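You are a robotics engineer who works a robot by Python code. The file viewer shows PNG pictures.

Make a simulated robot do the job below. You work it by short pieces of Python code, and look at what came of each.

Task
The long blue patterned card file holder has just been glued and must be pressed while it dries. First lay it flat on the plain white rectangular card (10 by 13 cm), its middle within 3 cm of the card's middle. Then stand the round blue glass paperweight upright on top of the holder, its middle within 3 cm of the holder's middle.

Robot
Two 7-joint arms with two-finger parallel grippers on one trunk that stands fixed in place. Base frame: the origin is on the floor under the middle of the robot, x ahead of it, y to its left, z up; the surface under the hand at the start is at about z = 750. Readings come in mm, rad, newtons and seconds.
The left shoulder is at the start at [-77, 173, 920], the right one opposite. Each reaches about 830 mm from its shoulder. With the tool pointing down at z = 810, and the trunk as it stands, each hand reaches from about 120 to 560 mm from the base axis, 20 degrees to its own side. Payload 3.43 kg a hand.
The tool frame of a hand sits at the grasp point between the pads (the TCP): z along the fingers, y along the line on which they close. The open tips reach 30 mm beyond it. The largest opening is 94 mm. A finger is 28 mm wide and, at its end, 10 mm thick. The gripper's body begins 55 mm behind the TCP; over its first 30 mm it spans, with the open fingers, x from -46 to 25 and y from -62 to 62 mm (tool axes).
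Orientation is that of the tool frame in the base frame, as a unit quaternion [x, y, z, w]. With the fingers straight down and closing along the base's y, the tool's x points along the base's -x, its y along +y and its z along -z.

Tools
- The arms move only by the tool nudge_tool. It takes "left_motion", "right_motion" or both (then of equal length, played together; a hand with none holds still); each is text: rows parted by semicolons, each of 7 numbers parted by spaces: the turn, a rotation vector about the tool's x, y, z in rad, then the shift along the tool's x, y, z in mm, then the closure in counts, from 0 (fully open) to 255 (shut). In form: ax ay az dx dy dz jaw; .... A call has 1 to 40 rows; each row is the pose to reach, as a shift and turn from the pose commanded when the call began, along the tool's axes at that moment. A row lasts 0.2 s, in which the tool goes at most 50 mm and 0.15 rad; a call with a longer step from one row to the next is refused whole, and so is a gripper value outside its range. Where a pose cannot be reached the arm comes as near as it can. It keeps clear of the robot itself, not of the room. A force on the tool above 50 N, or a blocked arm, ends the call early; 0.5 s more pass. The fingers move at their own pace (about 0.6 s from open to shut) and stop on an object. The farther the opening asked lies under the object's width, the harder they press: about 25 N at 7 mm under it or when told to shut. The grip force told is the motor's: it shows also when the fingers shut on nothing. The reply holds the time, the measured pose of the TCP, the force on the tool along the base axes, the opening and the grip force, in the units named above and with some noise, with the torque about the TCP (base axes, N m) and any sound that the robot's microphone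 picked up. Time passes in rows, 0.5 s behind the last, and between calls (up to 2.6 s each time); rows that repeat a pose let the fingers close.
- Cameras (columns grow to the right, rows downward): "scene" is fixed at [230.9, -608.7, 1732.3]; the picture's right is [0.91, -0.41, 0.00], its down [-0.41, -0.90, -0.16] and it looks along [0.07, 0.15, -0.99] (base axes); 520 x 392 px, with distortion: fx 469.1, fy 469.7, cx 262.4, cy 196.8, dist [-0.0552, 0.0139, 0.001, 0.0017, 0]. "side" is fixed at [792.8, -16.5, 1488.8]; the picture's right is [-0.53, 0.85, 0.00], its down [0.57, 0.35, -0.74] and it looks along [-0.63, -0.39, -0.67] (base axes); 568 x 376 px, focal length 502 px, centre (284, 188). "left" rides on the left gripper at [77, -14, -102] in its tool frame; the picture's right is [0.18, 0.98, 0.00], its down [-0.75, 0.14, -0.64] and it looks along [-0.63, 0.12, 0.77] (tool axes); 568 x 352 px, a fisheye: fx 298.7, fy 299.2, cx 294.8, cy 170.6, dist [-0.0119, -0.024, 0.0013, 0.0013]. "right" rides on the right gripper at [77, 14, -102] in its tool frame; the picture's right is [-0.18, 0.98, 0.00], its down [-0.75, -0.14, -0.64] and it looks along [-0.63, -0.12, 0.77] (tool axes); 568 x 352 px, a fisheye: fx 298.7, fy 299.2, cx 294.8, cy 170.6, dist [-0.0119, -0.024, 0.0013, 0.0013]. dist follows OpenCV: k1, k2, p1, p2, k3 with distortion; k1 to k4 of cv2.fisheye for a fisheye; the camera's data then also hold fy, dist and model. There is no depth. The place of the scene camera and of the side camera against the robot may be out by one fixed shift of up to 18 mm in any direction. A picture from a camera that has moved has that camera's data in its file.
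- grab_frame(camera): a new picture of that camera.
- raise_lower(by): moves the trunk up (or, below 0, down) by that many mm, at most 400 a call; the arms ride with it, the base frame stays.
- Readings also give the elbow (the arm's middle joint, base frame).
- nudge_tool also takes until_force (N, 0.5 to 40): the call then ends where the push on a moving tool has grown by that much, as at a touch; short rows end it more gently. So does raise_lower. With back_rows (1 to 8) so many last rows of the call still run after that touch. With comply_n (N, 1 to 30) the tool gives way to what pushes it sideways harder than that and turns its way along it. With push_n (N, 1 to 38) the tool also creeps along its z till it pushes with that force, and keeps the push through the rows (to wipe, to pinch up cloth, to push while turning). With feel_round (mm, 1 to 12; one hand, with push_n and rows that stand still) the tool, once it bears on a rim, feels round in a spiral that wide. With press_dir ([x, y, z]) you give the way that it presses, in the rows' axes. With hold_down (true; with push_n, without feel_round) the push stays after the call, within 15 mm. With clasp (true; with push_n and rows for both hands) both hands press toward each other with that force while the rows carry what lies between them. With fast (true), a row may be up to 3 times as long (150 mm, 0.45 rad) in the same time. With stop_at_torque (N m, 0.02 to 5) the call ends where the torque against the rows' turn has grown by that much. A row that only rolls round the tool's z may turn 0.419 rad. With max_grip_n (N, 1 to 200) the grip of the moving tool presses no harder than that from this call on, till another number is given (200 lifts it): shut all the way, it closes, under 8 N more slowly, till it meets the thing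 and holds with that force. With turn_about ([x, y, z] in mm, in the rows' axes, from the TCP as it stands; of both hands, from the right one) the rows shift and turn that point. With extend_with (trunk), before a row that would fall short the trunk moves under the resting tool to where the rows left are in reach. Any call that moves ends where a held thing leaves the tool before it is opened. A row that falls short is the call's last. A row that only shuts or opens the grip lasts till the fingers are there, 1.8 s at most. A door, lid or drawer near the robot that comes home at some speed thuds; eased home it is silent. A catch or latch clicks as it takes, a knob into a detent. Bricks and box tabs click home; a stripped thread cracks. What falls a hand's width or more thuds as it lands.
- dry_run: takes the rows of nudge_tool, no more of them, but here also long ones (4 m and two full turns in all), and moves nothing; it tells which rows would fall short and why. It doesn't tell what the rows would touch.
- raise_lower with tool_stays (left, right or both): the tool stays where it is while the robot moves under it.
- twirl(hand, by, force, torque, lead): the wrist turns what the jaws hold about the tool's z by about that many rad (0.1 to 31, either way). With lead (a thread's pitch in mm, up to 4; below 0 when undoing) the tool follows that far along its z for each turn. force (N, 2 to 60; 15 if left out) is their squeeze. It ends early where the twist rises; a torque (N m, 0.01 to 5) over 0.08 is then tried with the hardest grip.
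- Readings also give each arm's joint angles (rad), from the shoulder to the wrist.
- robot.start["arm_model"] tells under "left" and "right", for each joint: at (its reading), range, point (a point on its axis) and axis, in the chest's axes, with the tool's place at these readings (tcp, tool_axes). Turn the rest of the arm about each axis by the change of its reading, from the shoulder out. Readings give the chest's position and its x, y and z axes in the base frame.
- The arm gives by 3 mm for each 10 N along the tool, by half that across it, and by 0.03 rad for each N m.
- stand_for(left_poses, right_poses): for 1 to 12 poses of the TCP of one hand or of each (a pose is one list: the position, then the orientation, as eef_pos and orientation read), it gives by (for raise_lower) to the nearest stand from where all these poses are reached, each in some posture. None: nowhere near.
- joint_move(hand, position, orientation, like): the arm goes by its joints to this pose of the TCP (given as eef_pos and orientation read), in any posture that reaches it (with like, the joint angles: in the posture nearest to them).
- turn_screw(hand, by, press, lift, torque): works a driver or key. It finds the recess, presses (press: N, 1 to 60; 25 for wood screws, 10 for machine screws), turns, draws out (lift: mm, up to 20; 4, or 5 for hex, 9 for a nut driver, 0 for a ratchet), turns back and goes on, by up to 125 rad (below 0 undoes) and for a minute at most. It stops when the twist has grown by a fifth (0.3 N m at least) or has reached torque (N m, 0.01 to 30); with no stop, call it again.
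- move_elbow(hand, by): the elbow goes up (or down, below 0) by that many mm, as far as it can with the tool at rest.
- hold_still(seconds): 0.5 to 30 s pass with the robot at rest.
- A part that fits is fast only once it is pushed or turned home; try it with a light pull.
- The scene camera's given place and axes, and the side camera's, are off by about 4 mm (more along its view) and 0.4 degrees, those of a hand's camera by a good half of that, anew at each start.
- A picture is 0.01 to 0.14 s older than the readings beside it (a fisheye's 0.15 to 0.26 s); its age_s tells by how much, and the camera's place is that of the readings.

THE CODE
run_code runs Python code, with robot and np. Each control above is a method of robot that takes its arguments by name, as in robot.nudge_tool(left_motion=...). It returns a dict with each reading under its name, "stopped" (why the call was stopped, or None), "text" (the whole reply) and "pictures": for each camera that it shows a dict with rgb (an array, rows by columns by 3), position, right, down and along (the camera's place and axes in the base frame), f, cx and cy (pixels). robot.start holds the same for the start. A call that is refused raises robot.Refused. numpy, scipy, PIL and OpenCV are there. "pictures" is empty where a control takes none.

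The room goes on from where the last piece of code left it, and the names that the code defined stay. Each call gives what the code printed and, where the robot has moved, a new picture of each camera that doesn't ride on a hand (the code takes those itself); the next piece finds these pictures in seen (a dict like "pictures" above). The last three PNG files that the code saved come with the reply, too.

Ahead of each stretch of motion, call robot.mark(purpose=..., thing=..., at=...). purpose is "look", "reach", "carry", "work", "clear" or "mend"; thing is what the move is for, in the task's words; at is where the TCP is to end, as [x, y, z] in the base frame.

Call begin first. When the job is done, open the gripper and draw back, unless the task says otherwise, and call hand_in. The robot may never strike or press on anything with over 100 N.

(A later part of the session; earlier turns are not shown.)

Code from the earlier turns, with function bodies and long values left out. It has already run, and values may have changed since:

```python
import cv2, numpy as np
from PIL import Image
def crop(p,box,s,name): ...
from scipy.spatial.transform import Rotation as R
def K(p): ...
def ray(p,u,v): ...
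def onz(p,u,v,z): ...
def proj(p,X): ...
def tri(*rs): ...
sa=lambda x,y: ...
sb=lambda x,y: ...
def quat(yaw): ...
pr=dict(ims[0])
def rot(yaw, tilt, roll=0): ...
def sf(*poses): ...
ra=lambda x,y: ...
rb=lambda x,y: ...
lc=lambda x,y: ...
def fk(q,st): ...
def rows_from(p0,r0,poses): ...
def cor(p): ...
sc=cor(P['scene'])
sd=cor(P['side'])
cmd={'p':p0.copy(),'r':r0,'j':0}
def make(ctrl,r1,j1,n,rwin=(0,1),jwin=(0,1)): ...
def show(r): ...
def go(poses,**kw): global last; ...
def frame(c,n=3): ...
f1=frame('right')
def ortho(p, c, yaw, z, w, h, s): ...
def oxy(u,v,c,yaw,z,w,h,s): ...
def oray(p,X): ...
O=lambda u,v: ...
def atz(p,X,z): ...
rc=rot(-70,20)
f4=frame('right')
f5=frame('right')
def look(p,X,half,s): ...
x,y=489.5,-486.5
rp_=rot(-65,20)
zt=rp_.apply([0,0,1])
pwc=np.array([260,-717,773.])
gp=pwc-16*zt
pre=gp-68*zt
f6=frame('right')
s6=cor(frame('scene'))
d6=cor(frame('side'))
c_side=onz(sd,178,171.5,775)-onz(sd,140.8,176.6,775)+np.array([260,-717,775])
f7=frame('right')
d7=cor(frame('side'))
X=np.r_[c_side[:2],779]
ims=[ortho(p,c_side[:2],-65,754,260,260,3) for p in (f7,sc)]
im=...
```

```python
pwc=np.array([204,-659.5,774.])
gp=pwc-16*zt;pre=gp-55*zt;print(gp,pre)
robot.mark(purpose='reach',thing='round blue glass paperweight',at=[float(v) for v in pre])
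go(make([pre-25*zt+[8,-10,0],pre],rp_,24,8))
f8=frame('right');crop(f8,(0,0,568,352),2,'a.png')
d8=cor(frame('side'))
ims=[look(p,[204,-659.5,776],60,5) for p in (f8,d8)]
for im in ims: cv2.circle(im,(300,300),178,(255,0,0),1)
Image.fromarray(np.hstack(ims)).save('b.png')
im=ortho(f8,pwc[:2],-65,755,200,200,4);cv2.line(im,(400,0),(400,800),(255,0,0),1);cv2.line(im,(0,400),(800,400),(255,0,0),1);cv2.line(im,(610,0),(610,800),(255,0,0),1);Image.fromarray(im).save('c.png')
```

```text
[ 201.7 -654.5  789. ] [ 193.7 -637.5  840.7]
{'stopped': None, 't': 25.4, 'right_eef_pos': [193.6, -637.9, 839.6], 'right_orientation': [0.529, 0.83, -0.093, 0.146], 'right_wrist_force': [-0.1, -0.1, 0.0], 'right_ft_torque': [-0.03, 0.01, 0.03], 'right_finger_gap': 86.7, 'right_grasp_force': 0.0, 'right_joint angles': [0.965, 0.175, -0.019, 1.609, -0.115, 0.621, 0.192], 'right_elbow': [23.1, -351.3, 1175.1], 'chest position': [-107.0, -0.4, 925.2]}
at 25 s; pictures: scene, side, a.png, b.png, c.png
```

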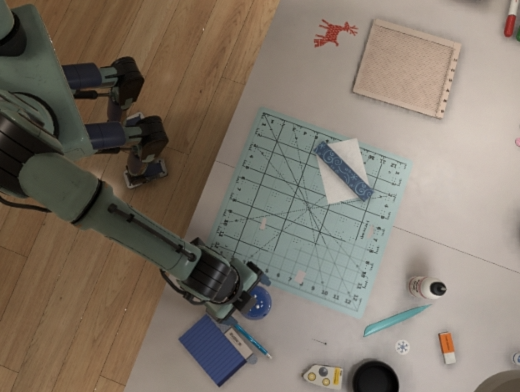

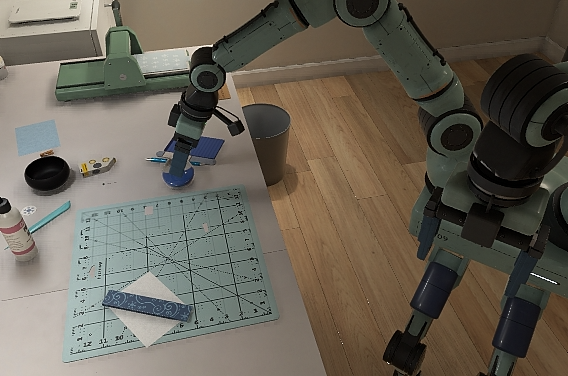

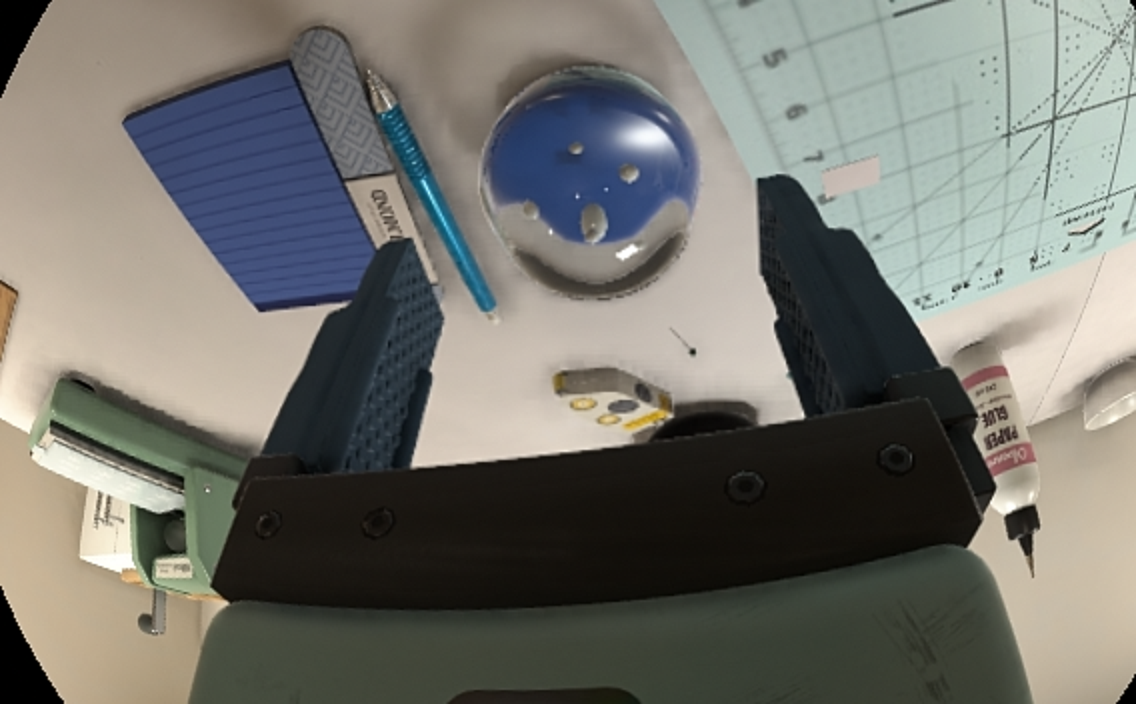

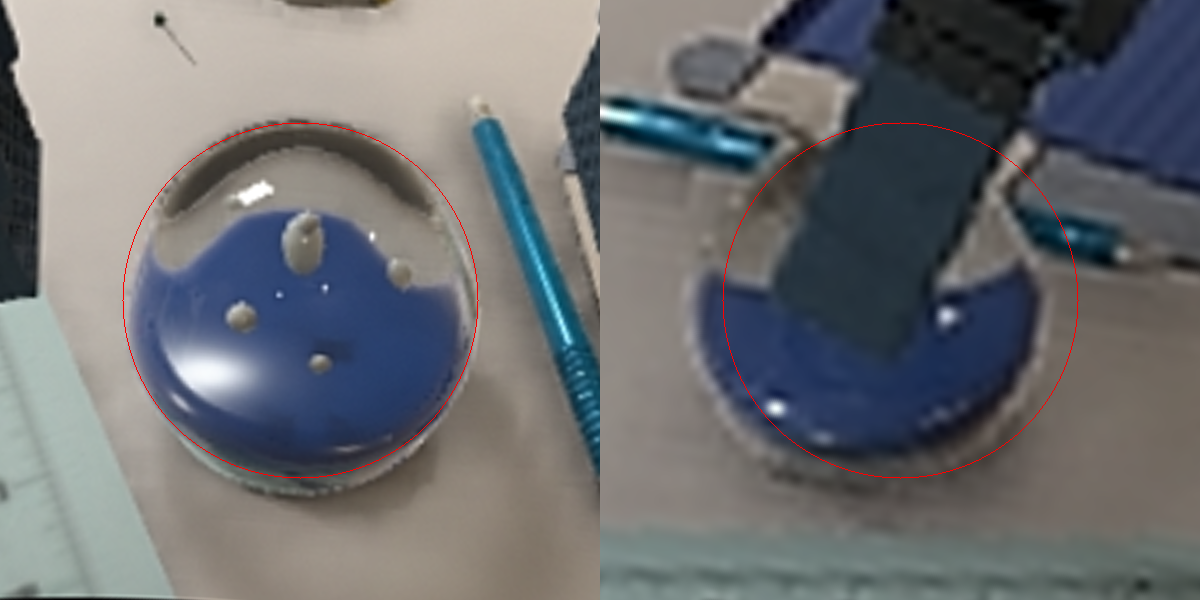

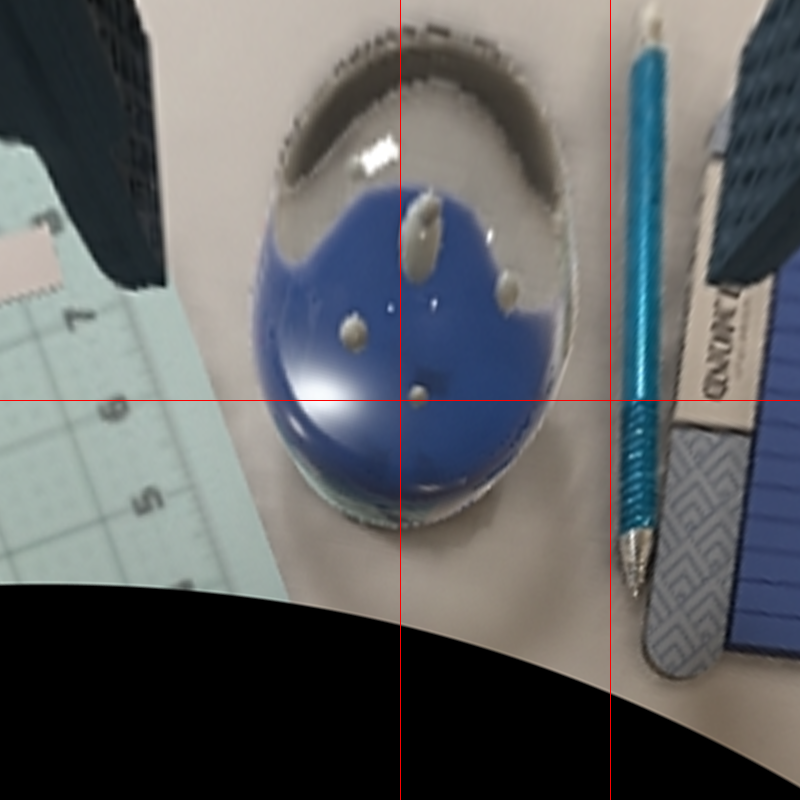

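```python
gp2=gp+[0.2,0.5,0.3]
robot.mark(purpose='reach',thing='round blue glass paperweight',at=[float(v) for v in gp2])
r=go(make([gp2],rp_,33,8,jwin=(0,.2)),until_force=6)
f9=frame('right');crop(f9,(0,0,568,352),2,'a.png')
if r and not r['stopped']:
    go([(gp2,rp_,255)]*4,max_grip_n=25)
    gw=last
    f10=frame('right');crop(f10,(0,0,568,352),2,'b.png')
    crop(frame('side'),(120,115,240,215),8,'c.png')
```

```text
{'stopped': None, 't': 28.2, 'right_eef_pos': [202.9, -654.9, 787.0], 'right_orientation': [0.53, 0.83, -0.092, 0.145], 'right_wrist_force': [-0.3, 0.2, 0.2], 'right_ft_torque': [0.0, 0.0, -0.02], 'right_finger_gap': 80.8, 'right_grasp_force': 0.1, 'right_joint angles': [0.965, 0.311, -0.028, 1.557, -0.112, 0.541, 0.192], 'right_elbow': [40.3, -377.8, 1142.1], 'chest position': [-107.0, -0.4, 925.2]}
{'stopped': None, 't': 29.4, 'right_eef_pos': [203.0, -654.9, 787.1], 'right_orientation': [0.53, 0.83, -0.093, 0.146], 'right_wrist_force': [0.2, -0.8, -0.2], 'right_ft_torque': [-0.02, 0.0, -0.01], 'right_finger_gap': 69.6, 'right_grasp_force': 24.7, 'right_joint angles': [0.965, 0.311, -0.028, 1.555, -0.112, 0.541, 0.192], 'right_elbow': [40.3, -377.8, 1142.1], 'chest position': [-107.0, -0.4, 925.2]}
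at 29 s; pictures: scene, side, a.png, b.png, c.png
```

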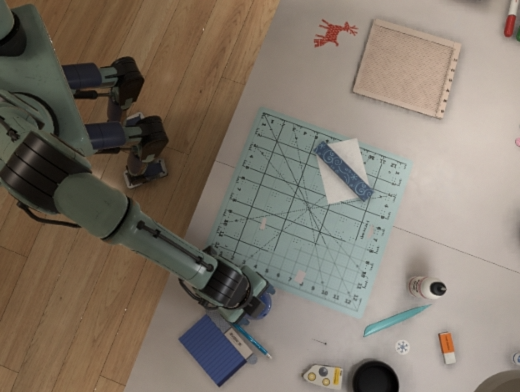

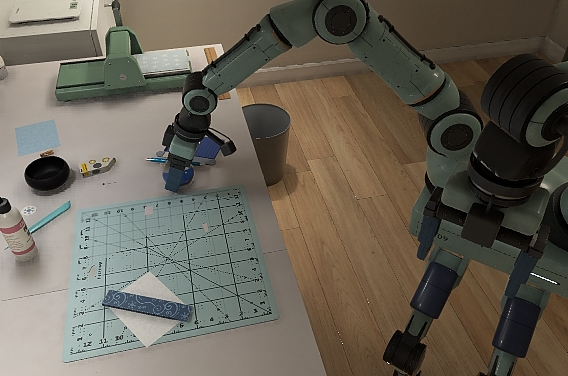

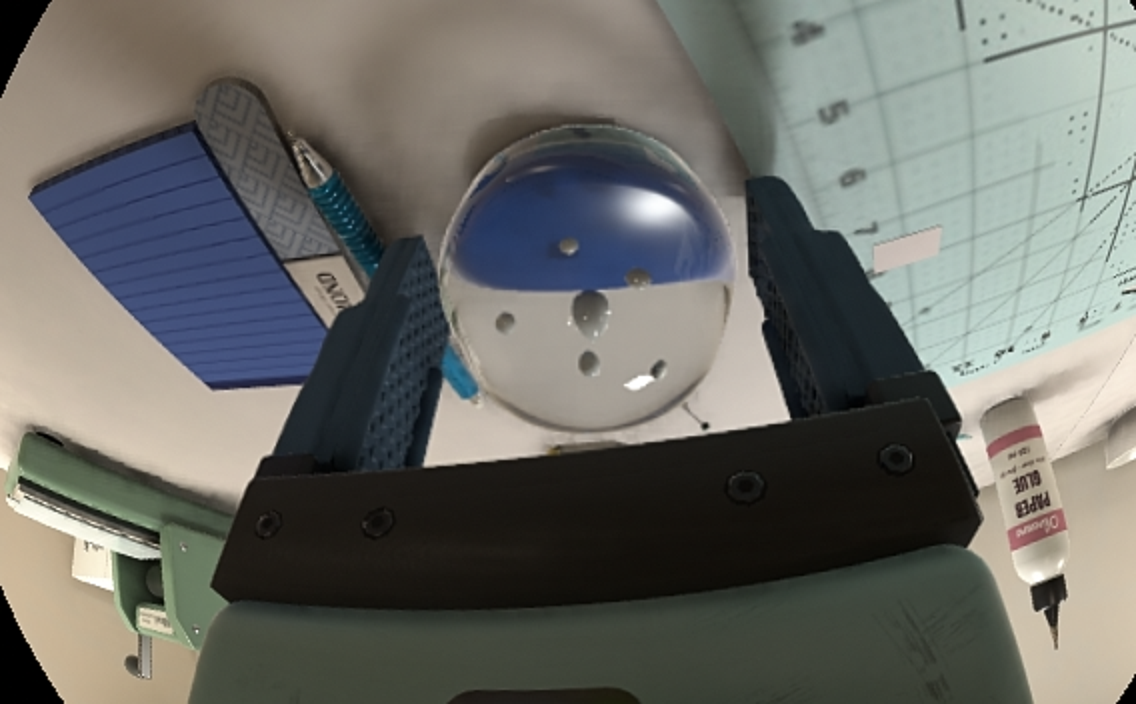

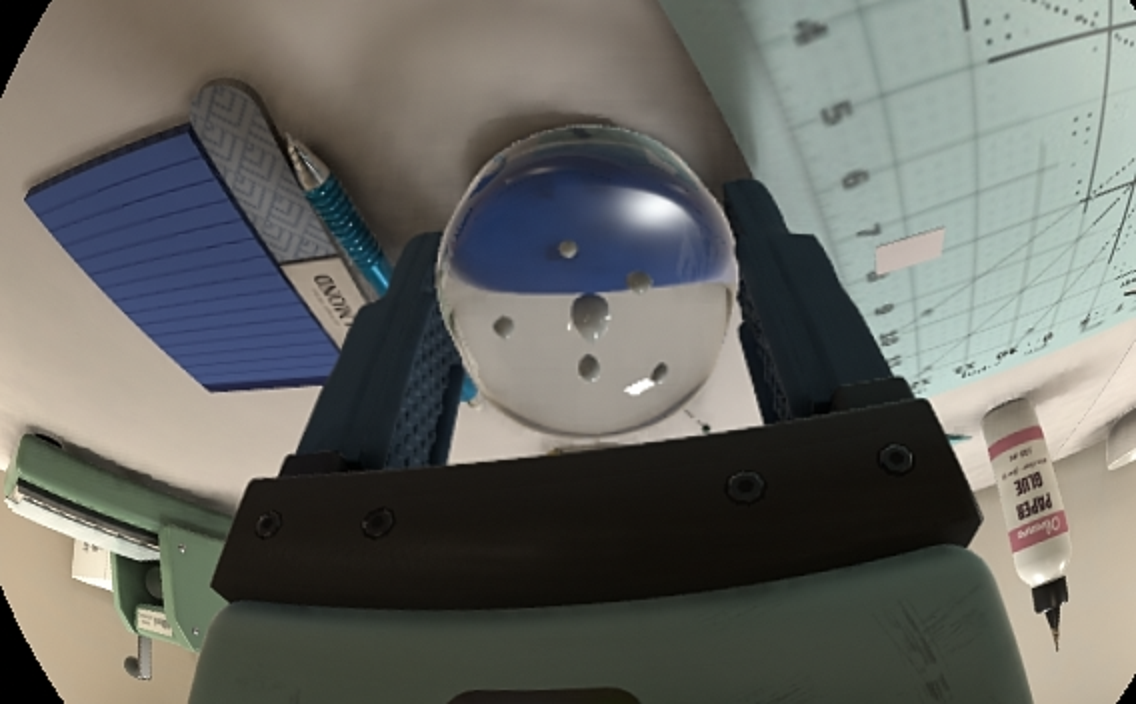

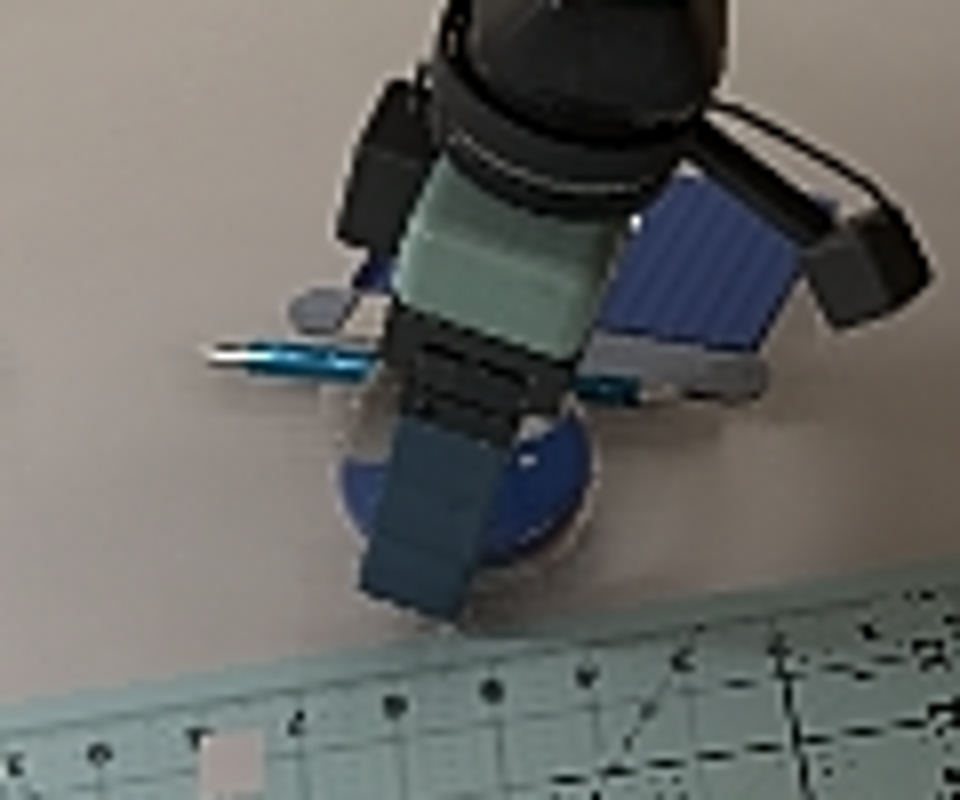

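```python
robot.mark(purpose='carry',thing='round blue glass paperweight',at=[488.5,-482.5,796])
go(make([[gp2[0],gp2[1],850],[478,-488,860],[488.5,-482.5,816]],rc,255,20,rwin=(.1,.9)))
f11=frame('right');crop(f11,(0,0,568,352),2,'a.png')
Rt=R.from_quat(last['right_orientation']);pt=np.array(last['right_eef_pos'])
im=ortho(f11,pt[:2],-70,759.5,200,200,4);cv2.line(im,(400,0),(400,800),(255,0,0),1);cv2.line(im,(0,400),(800,400),(255,0,0),1);Image.fromarray(im).save('b.png')
crop(frame('side'),(85,250,215,360),7,'c.png')
```

```text
{'stopped': None, 't': 33.9, 'right_eef_pos': [489.3, -483.4, 815.2], 'right_orientation': [0.563, 0.808, -0.098, 0.142], 'right_wrist_force': [-0.3, -0.2, -3.7], 'right_ft_torque': [0.03, 0.02, 0.01], 'right_finger_gap': 69.6, 'right_grasp_force': 24.5, 'right_joint angles': [0.272, 0.75, -0.091, 0.78, -0.503, 1.11, 0.981], 'right_elbow': [186.4, -310.8, 1046.5], 'chest position': [-106.8, -0.6, 925.2]}
at 34 s; pictures: scene, side, a.png, b.png, c.png
```

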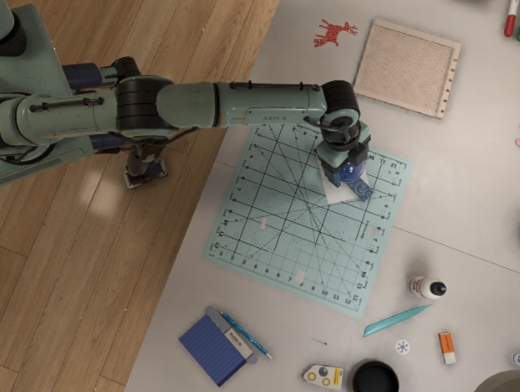

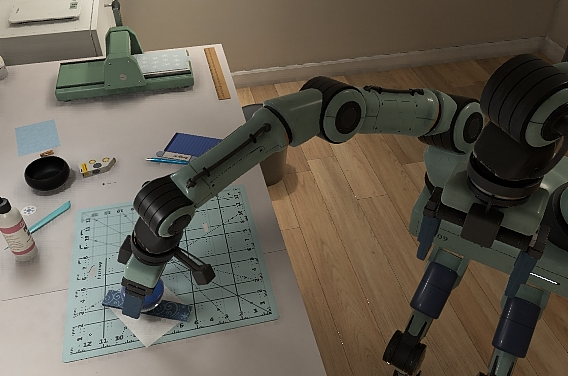

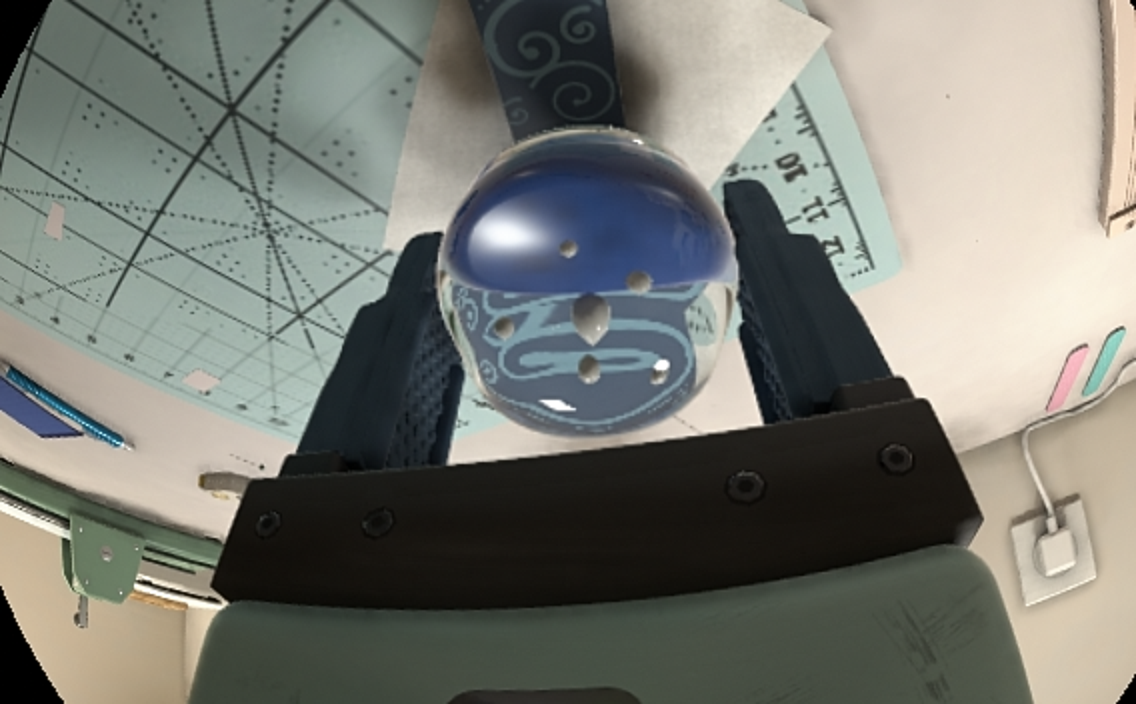

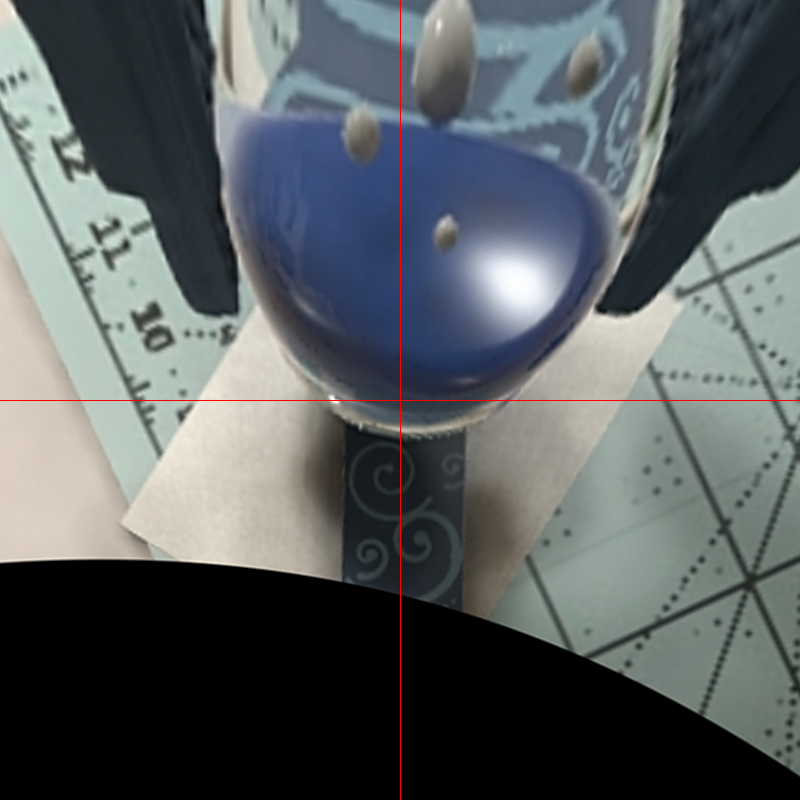

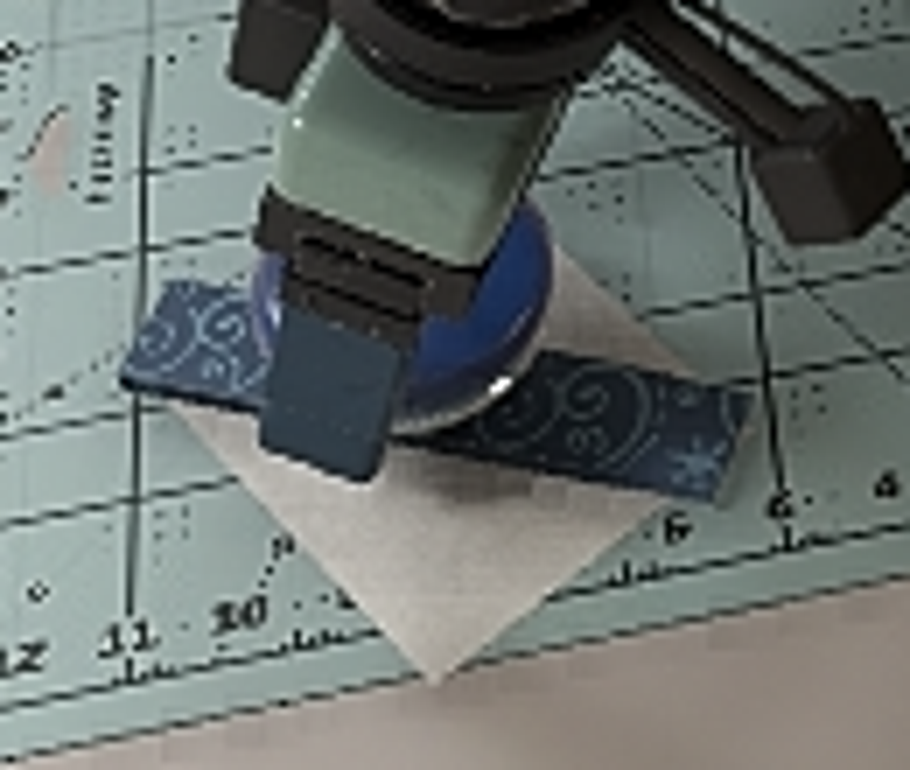

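```python
robot.mark(purpose='carry',thing='round blue glass paperweight',at=[487,-480.5,796])
go([(np.array([487,-480.5,z]),rc,255) for z in (812,807.5,803.5,801,799.5,798.3,797.2,796.2,795.2,794.2,793.2,792.2)],until_force=4.5)
f12=frame('right');crop(f12,(0,0,568,352),2,'a.png')
crop(frame('side'),(85,250,215,360),7,'c.png')
```

```text
t: 36.5
left_eef_pos: [362.2, -32.1, 1044.9]
left_orientation: [-0.001, 1.0, 0.0, 0.0]
left_wrist_force: [0.0, -0.4, -0.5]
left_ft_torque: [0.01, 0.03, 0.0]
left_finger_gap: 94.0
left_grasp_force: 0.0
left_joint angles: [-0.78, 0.572, -0.094, 0.925, -0.339, 1.719, 0.627]
left_elbow: [122.4, 126.5, 1173.6]
right_eef_pos: [487.6, -480.8, 797.4]
right_orientation: [0.564, 0.807, -0.099, 0.143]
right_wrist_force: [0.1, 0.8, -1.6]
right_ft_torque: [-0.05, 0.01, -0.03]
right_finger_gap: 69.6
right_grasp_force: 25.2
right_joint angles: [0.274, 0.757, -0.101, 0.827, -0.506, 1.059, 1.004]
right_elbow: [186.5, -312.4, 1047.3]
right joints allow a turn about the tool's z of: [2.269, -4.189]
trunk travel left (down, up): [-196.0, 139.0]
chest position: [-106.9, -0.5, 925.1]
chest axes: [[0.9829, 0.0, -0.1843], [0.0, 1.0, 0.0001], [0.1843, -0.0001, 0.9829]]
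stopped in row 11 (right hand): the force on the tool changed by as much as was asked; the commanded pose now lies on the row's line, as far along as the tool got
at 37 s; pictures: scene, side, a.png, c.png
```

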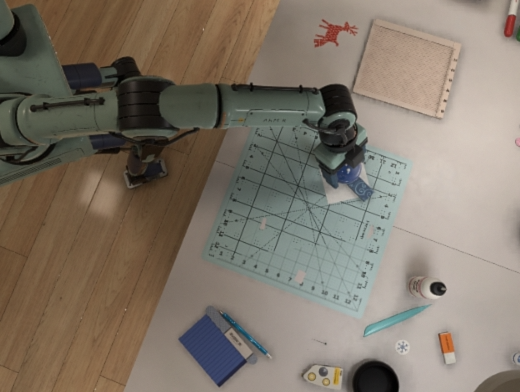

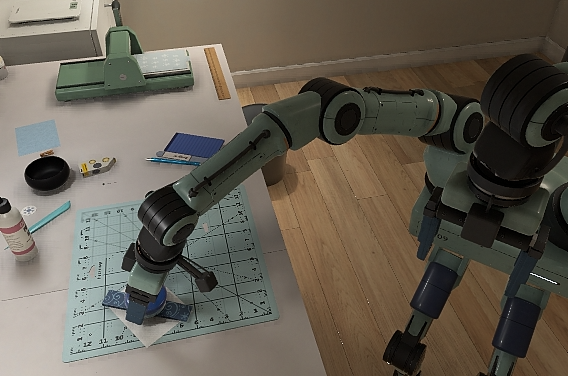

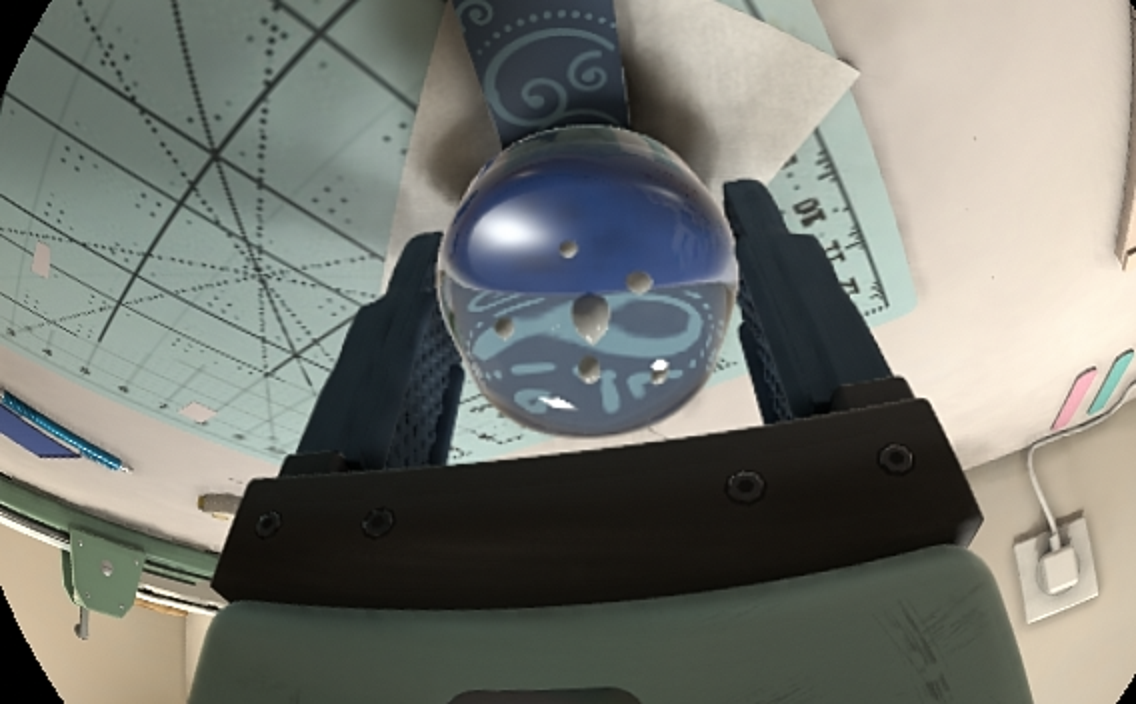

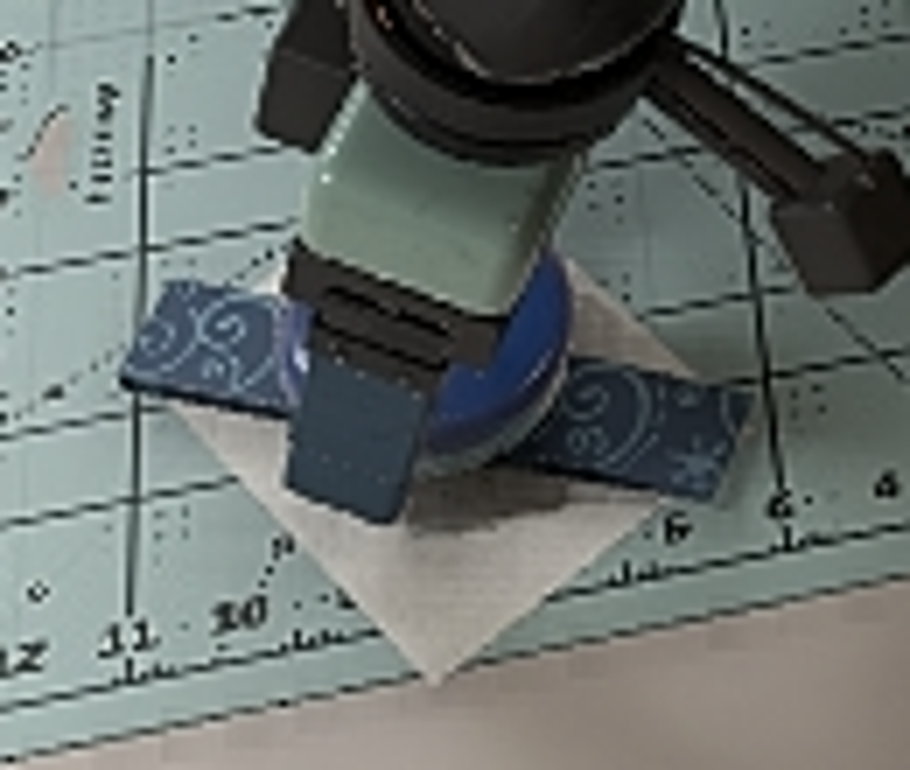

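```python
robot.mark(purpose='clear',thing='round blue glass paperweight',at=[415,-410,920])
a=cmd['p']-[0,0,0.5];zc=rc.apply([0,0,1])
first=[(a,rc,66),(a,rc,45),(a,rc,15),(a,rc,0)]
keep=dict(cmd);cmd.update(p=a,j=0)
rest=make([a-115*zc,[415,-410,920]],rc,0,12)
cmd.update(keep)
go(first+rest)
s9=cor(frame('scene'));d9=cor(frame('side'));f13=frame('right')
crop(d9,(85,240,215,360),7,'a.png');crop(f13,(0,0,568,352),2,'b.png')
ims=[ortho(s9,[490,-487],-70,z,200,200,3) for z in (758,783)]
for im in ims: cv2.line(im,(300,0),(300,600),(255,0,0),1);cv2.line(im,(0,300),(600,300),(255,0,0),1)
Image.fromarray(np.hstack(ims)).save('c.png')
```

```text
{'stopped': None, 't': 40.6, 'right_eef_pos': [415.7, -409.7, 920.9], 'right_orientation': [0.563, 0.807, -0.099, 0.143], 'right_wrist_force': [0.0, 0.4, -0.3], 'right_ft_torque': [0.01, 0.0, 0.0], 'right_finger_gap': 94.0, 'right_grasp_force': 0.0, 'right_joint angles': [0.051, 0.307, -0.141, 1.316, -0.609, 1.121, 1.176], 'right_elbow': [103.7, -284.4, 1166.3], 'chest position': [-107.0, -0.4, 925.2]}
at 41 s; pictures: scene, side, a.png, b.png, c.png
```

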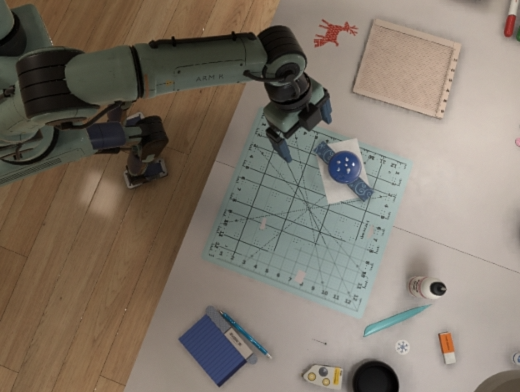

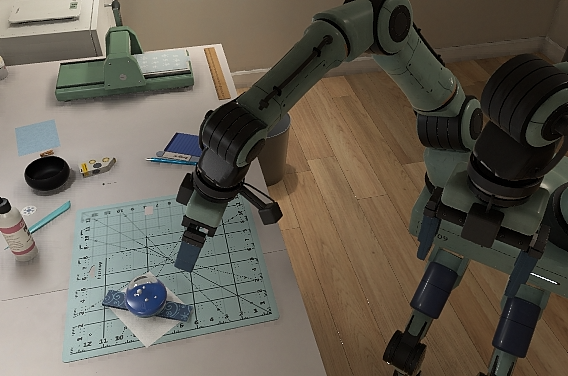

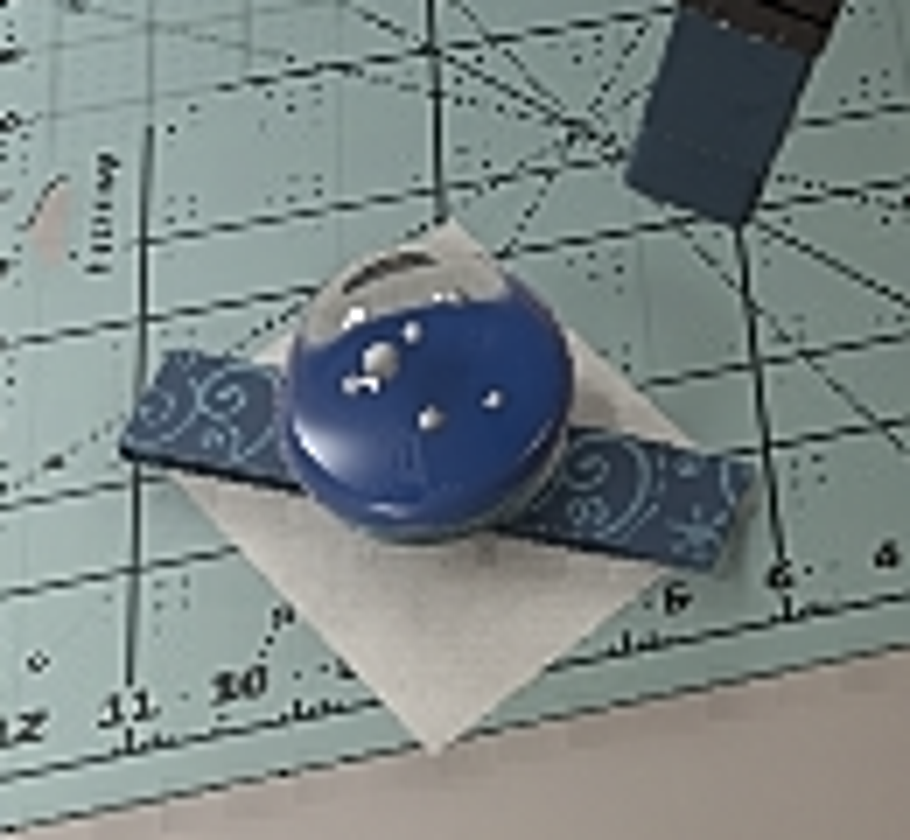

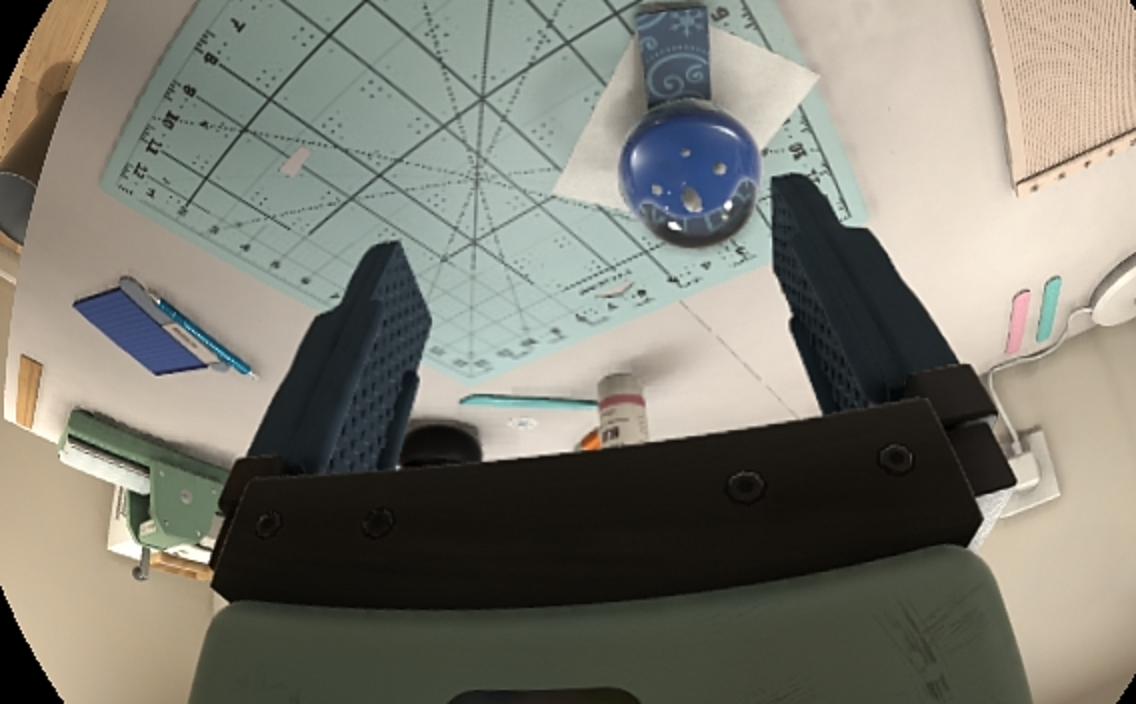

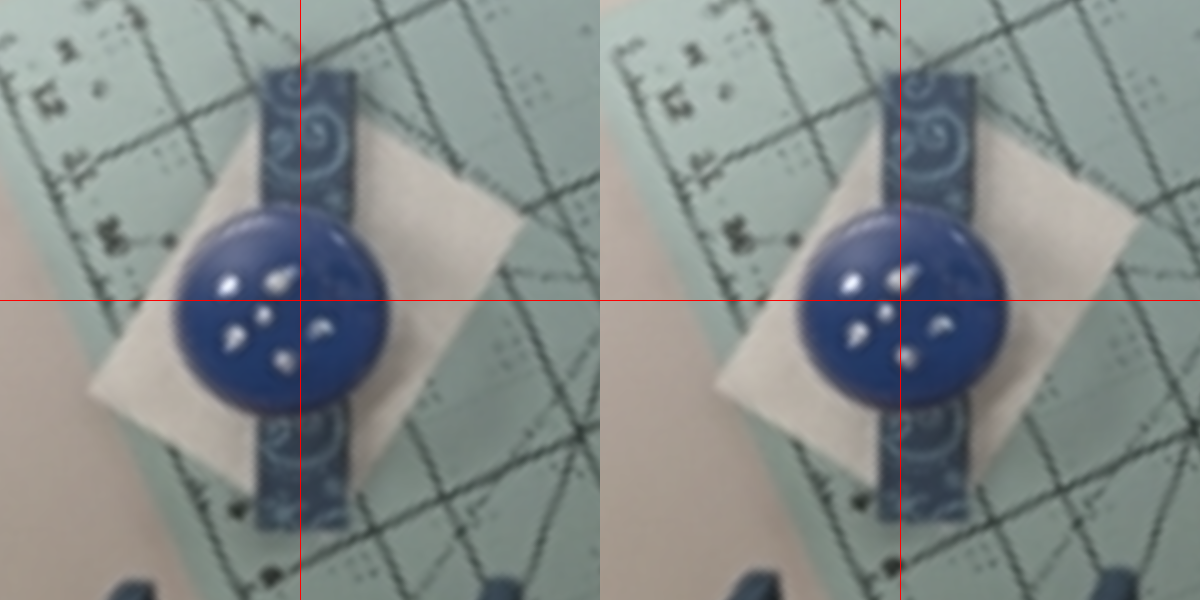

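Request:
hand_in()

```text
Handed in.
```

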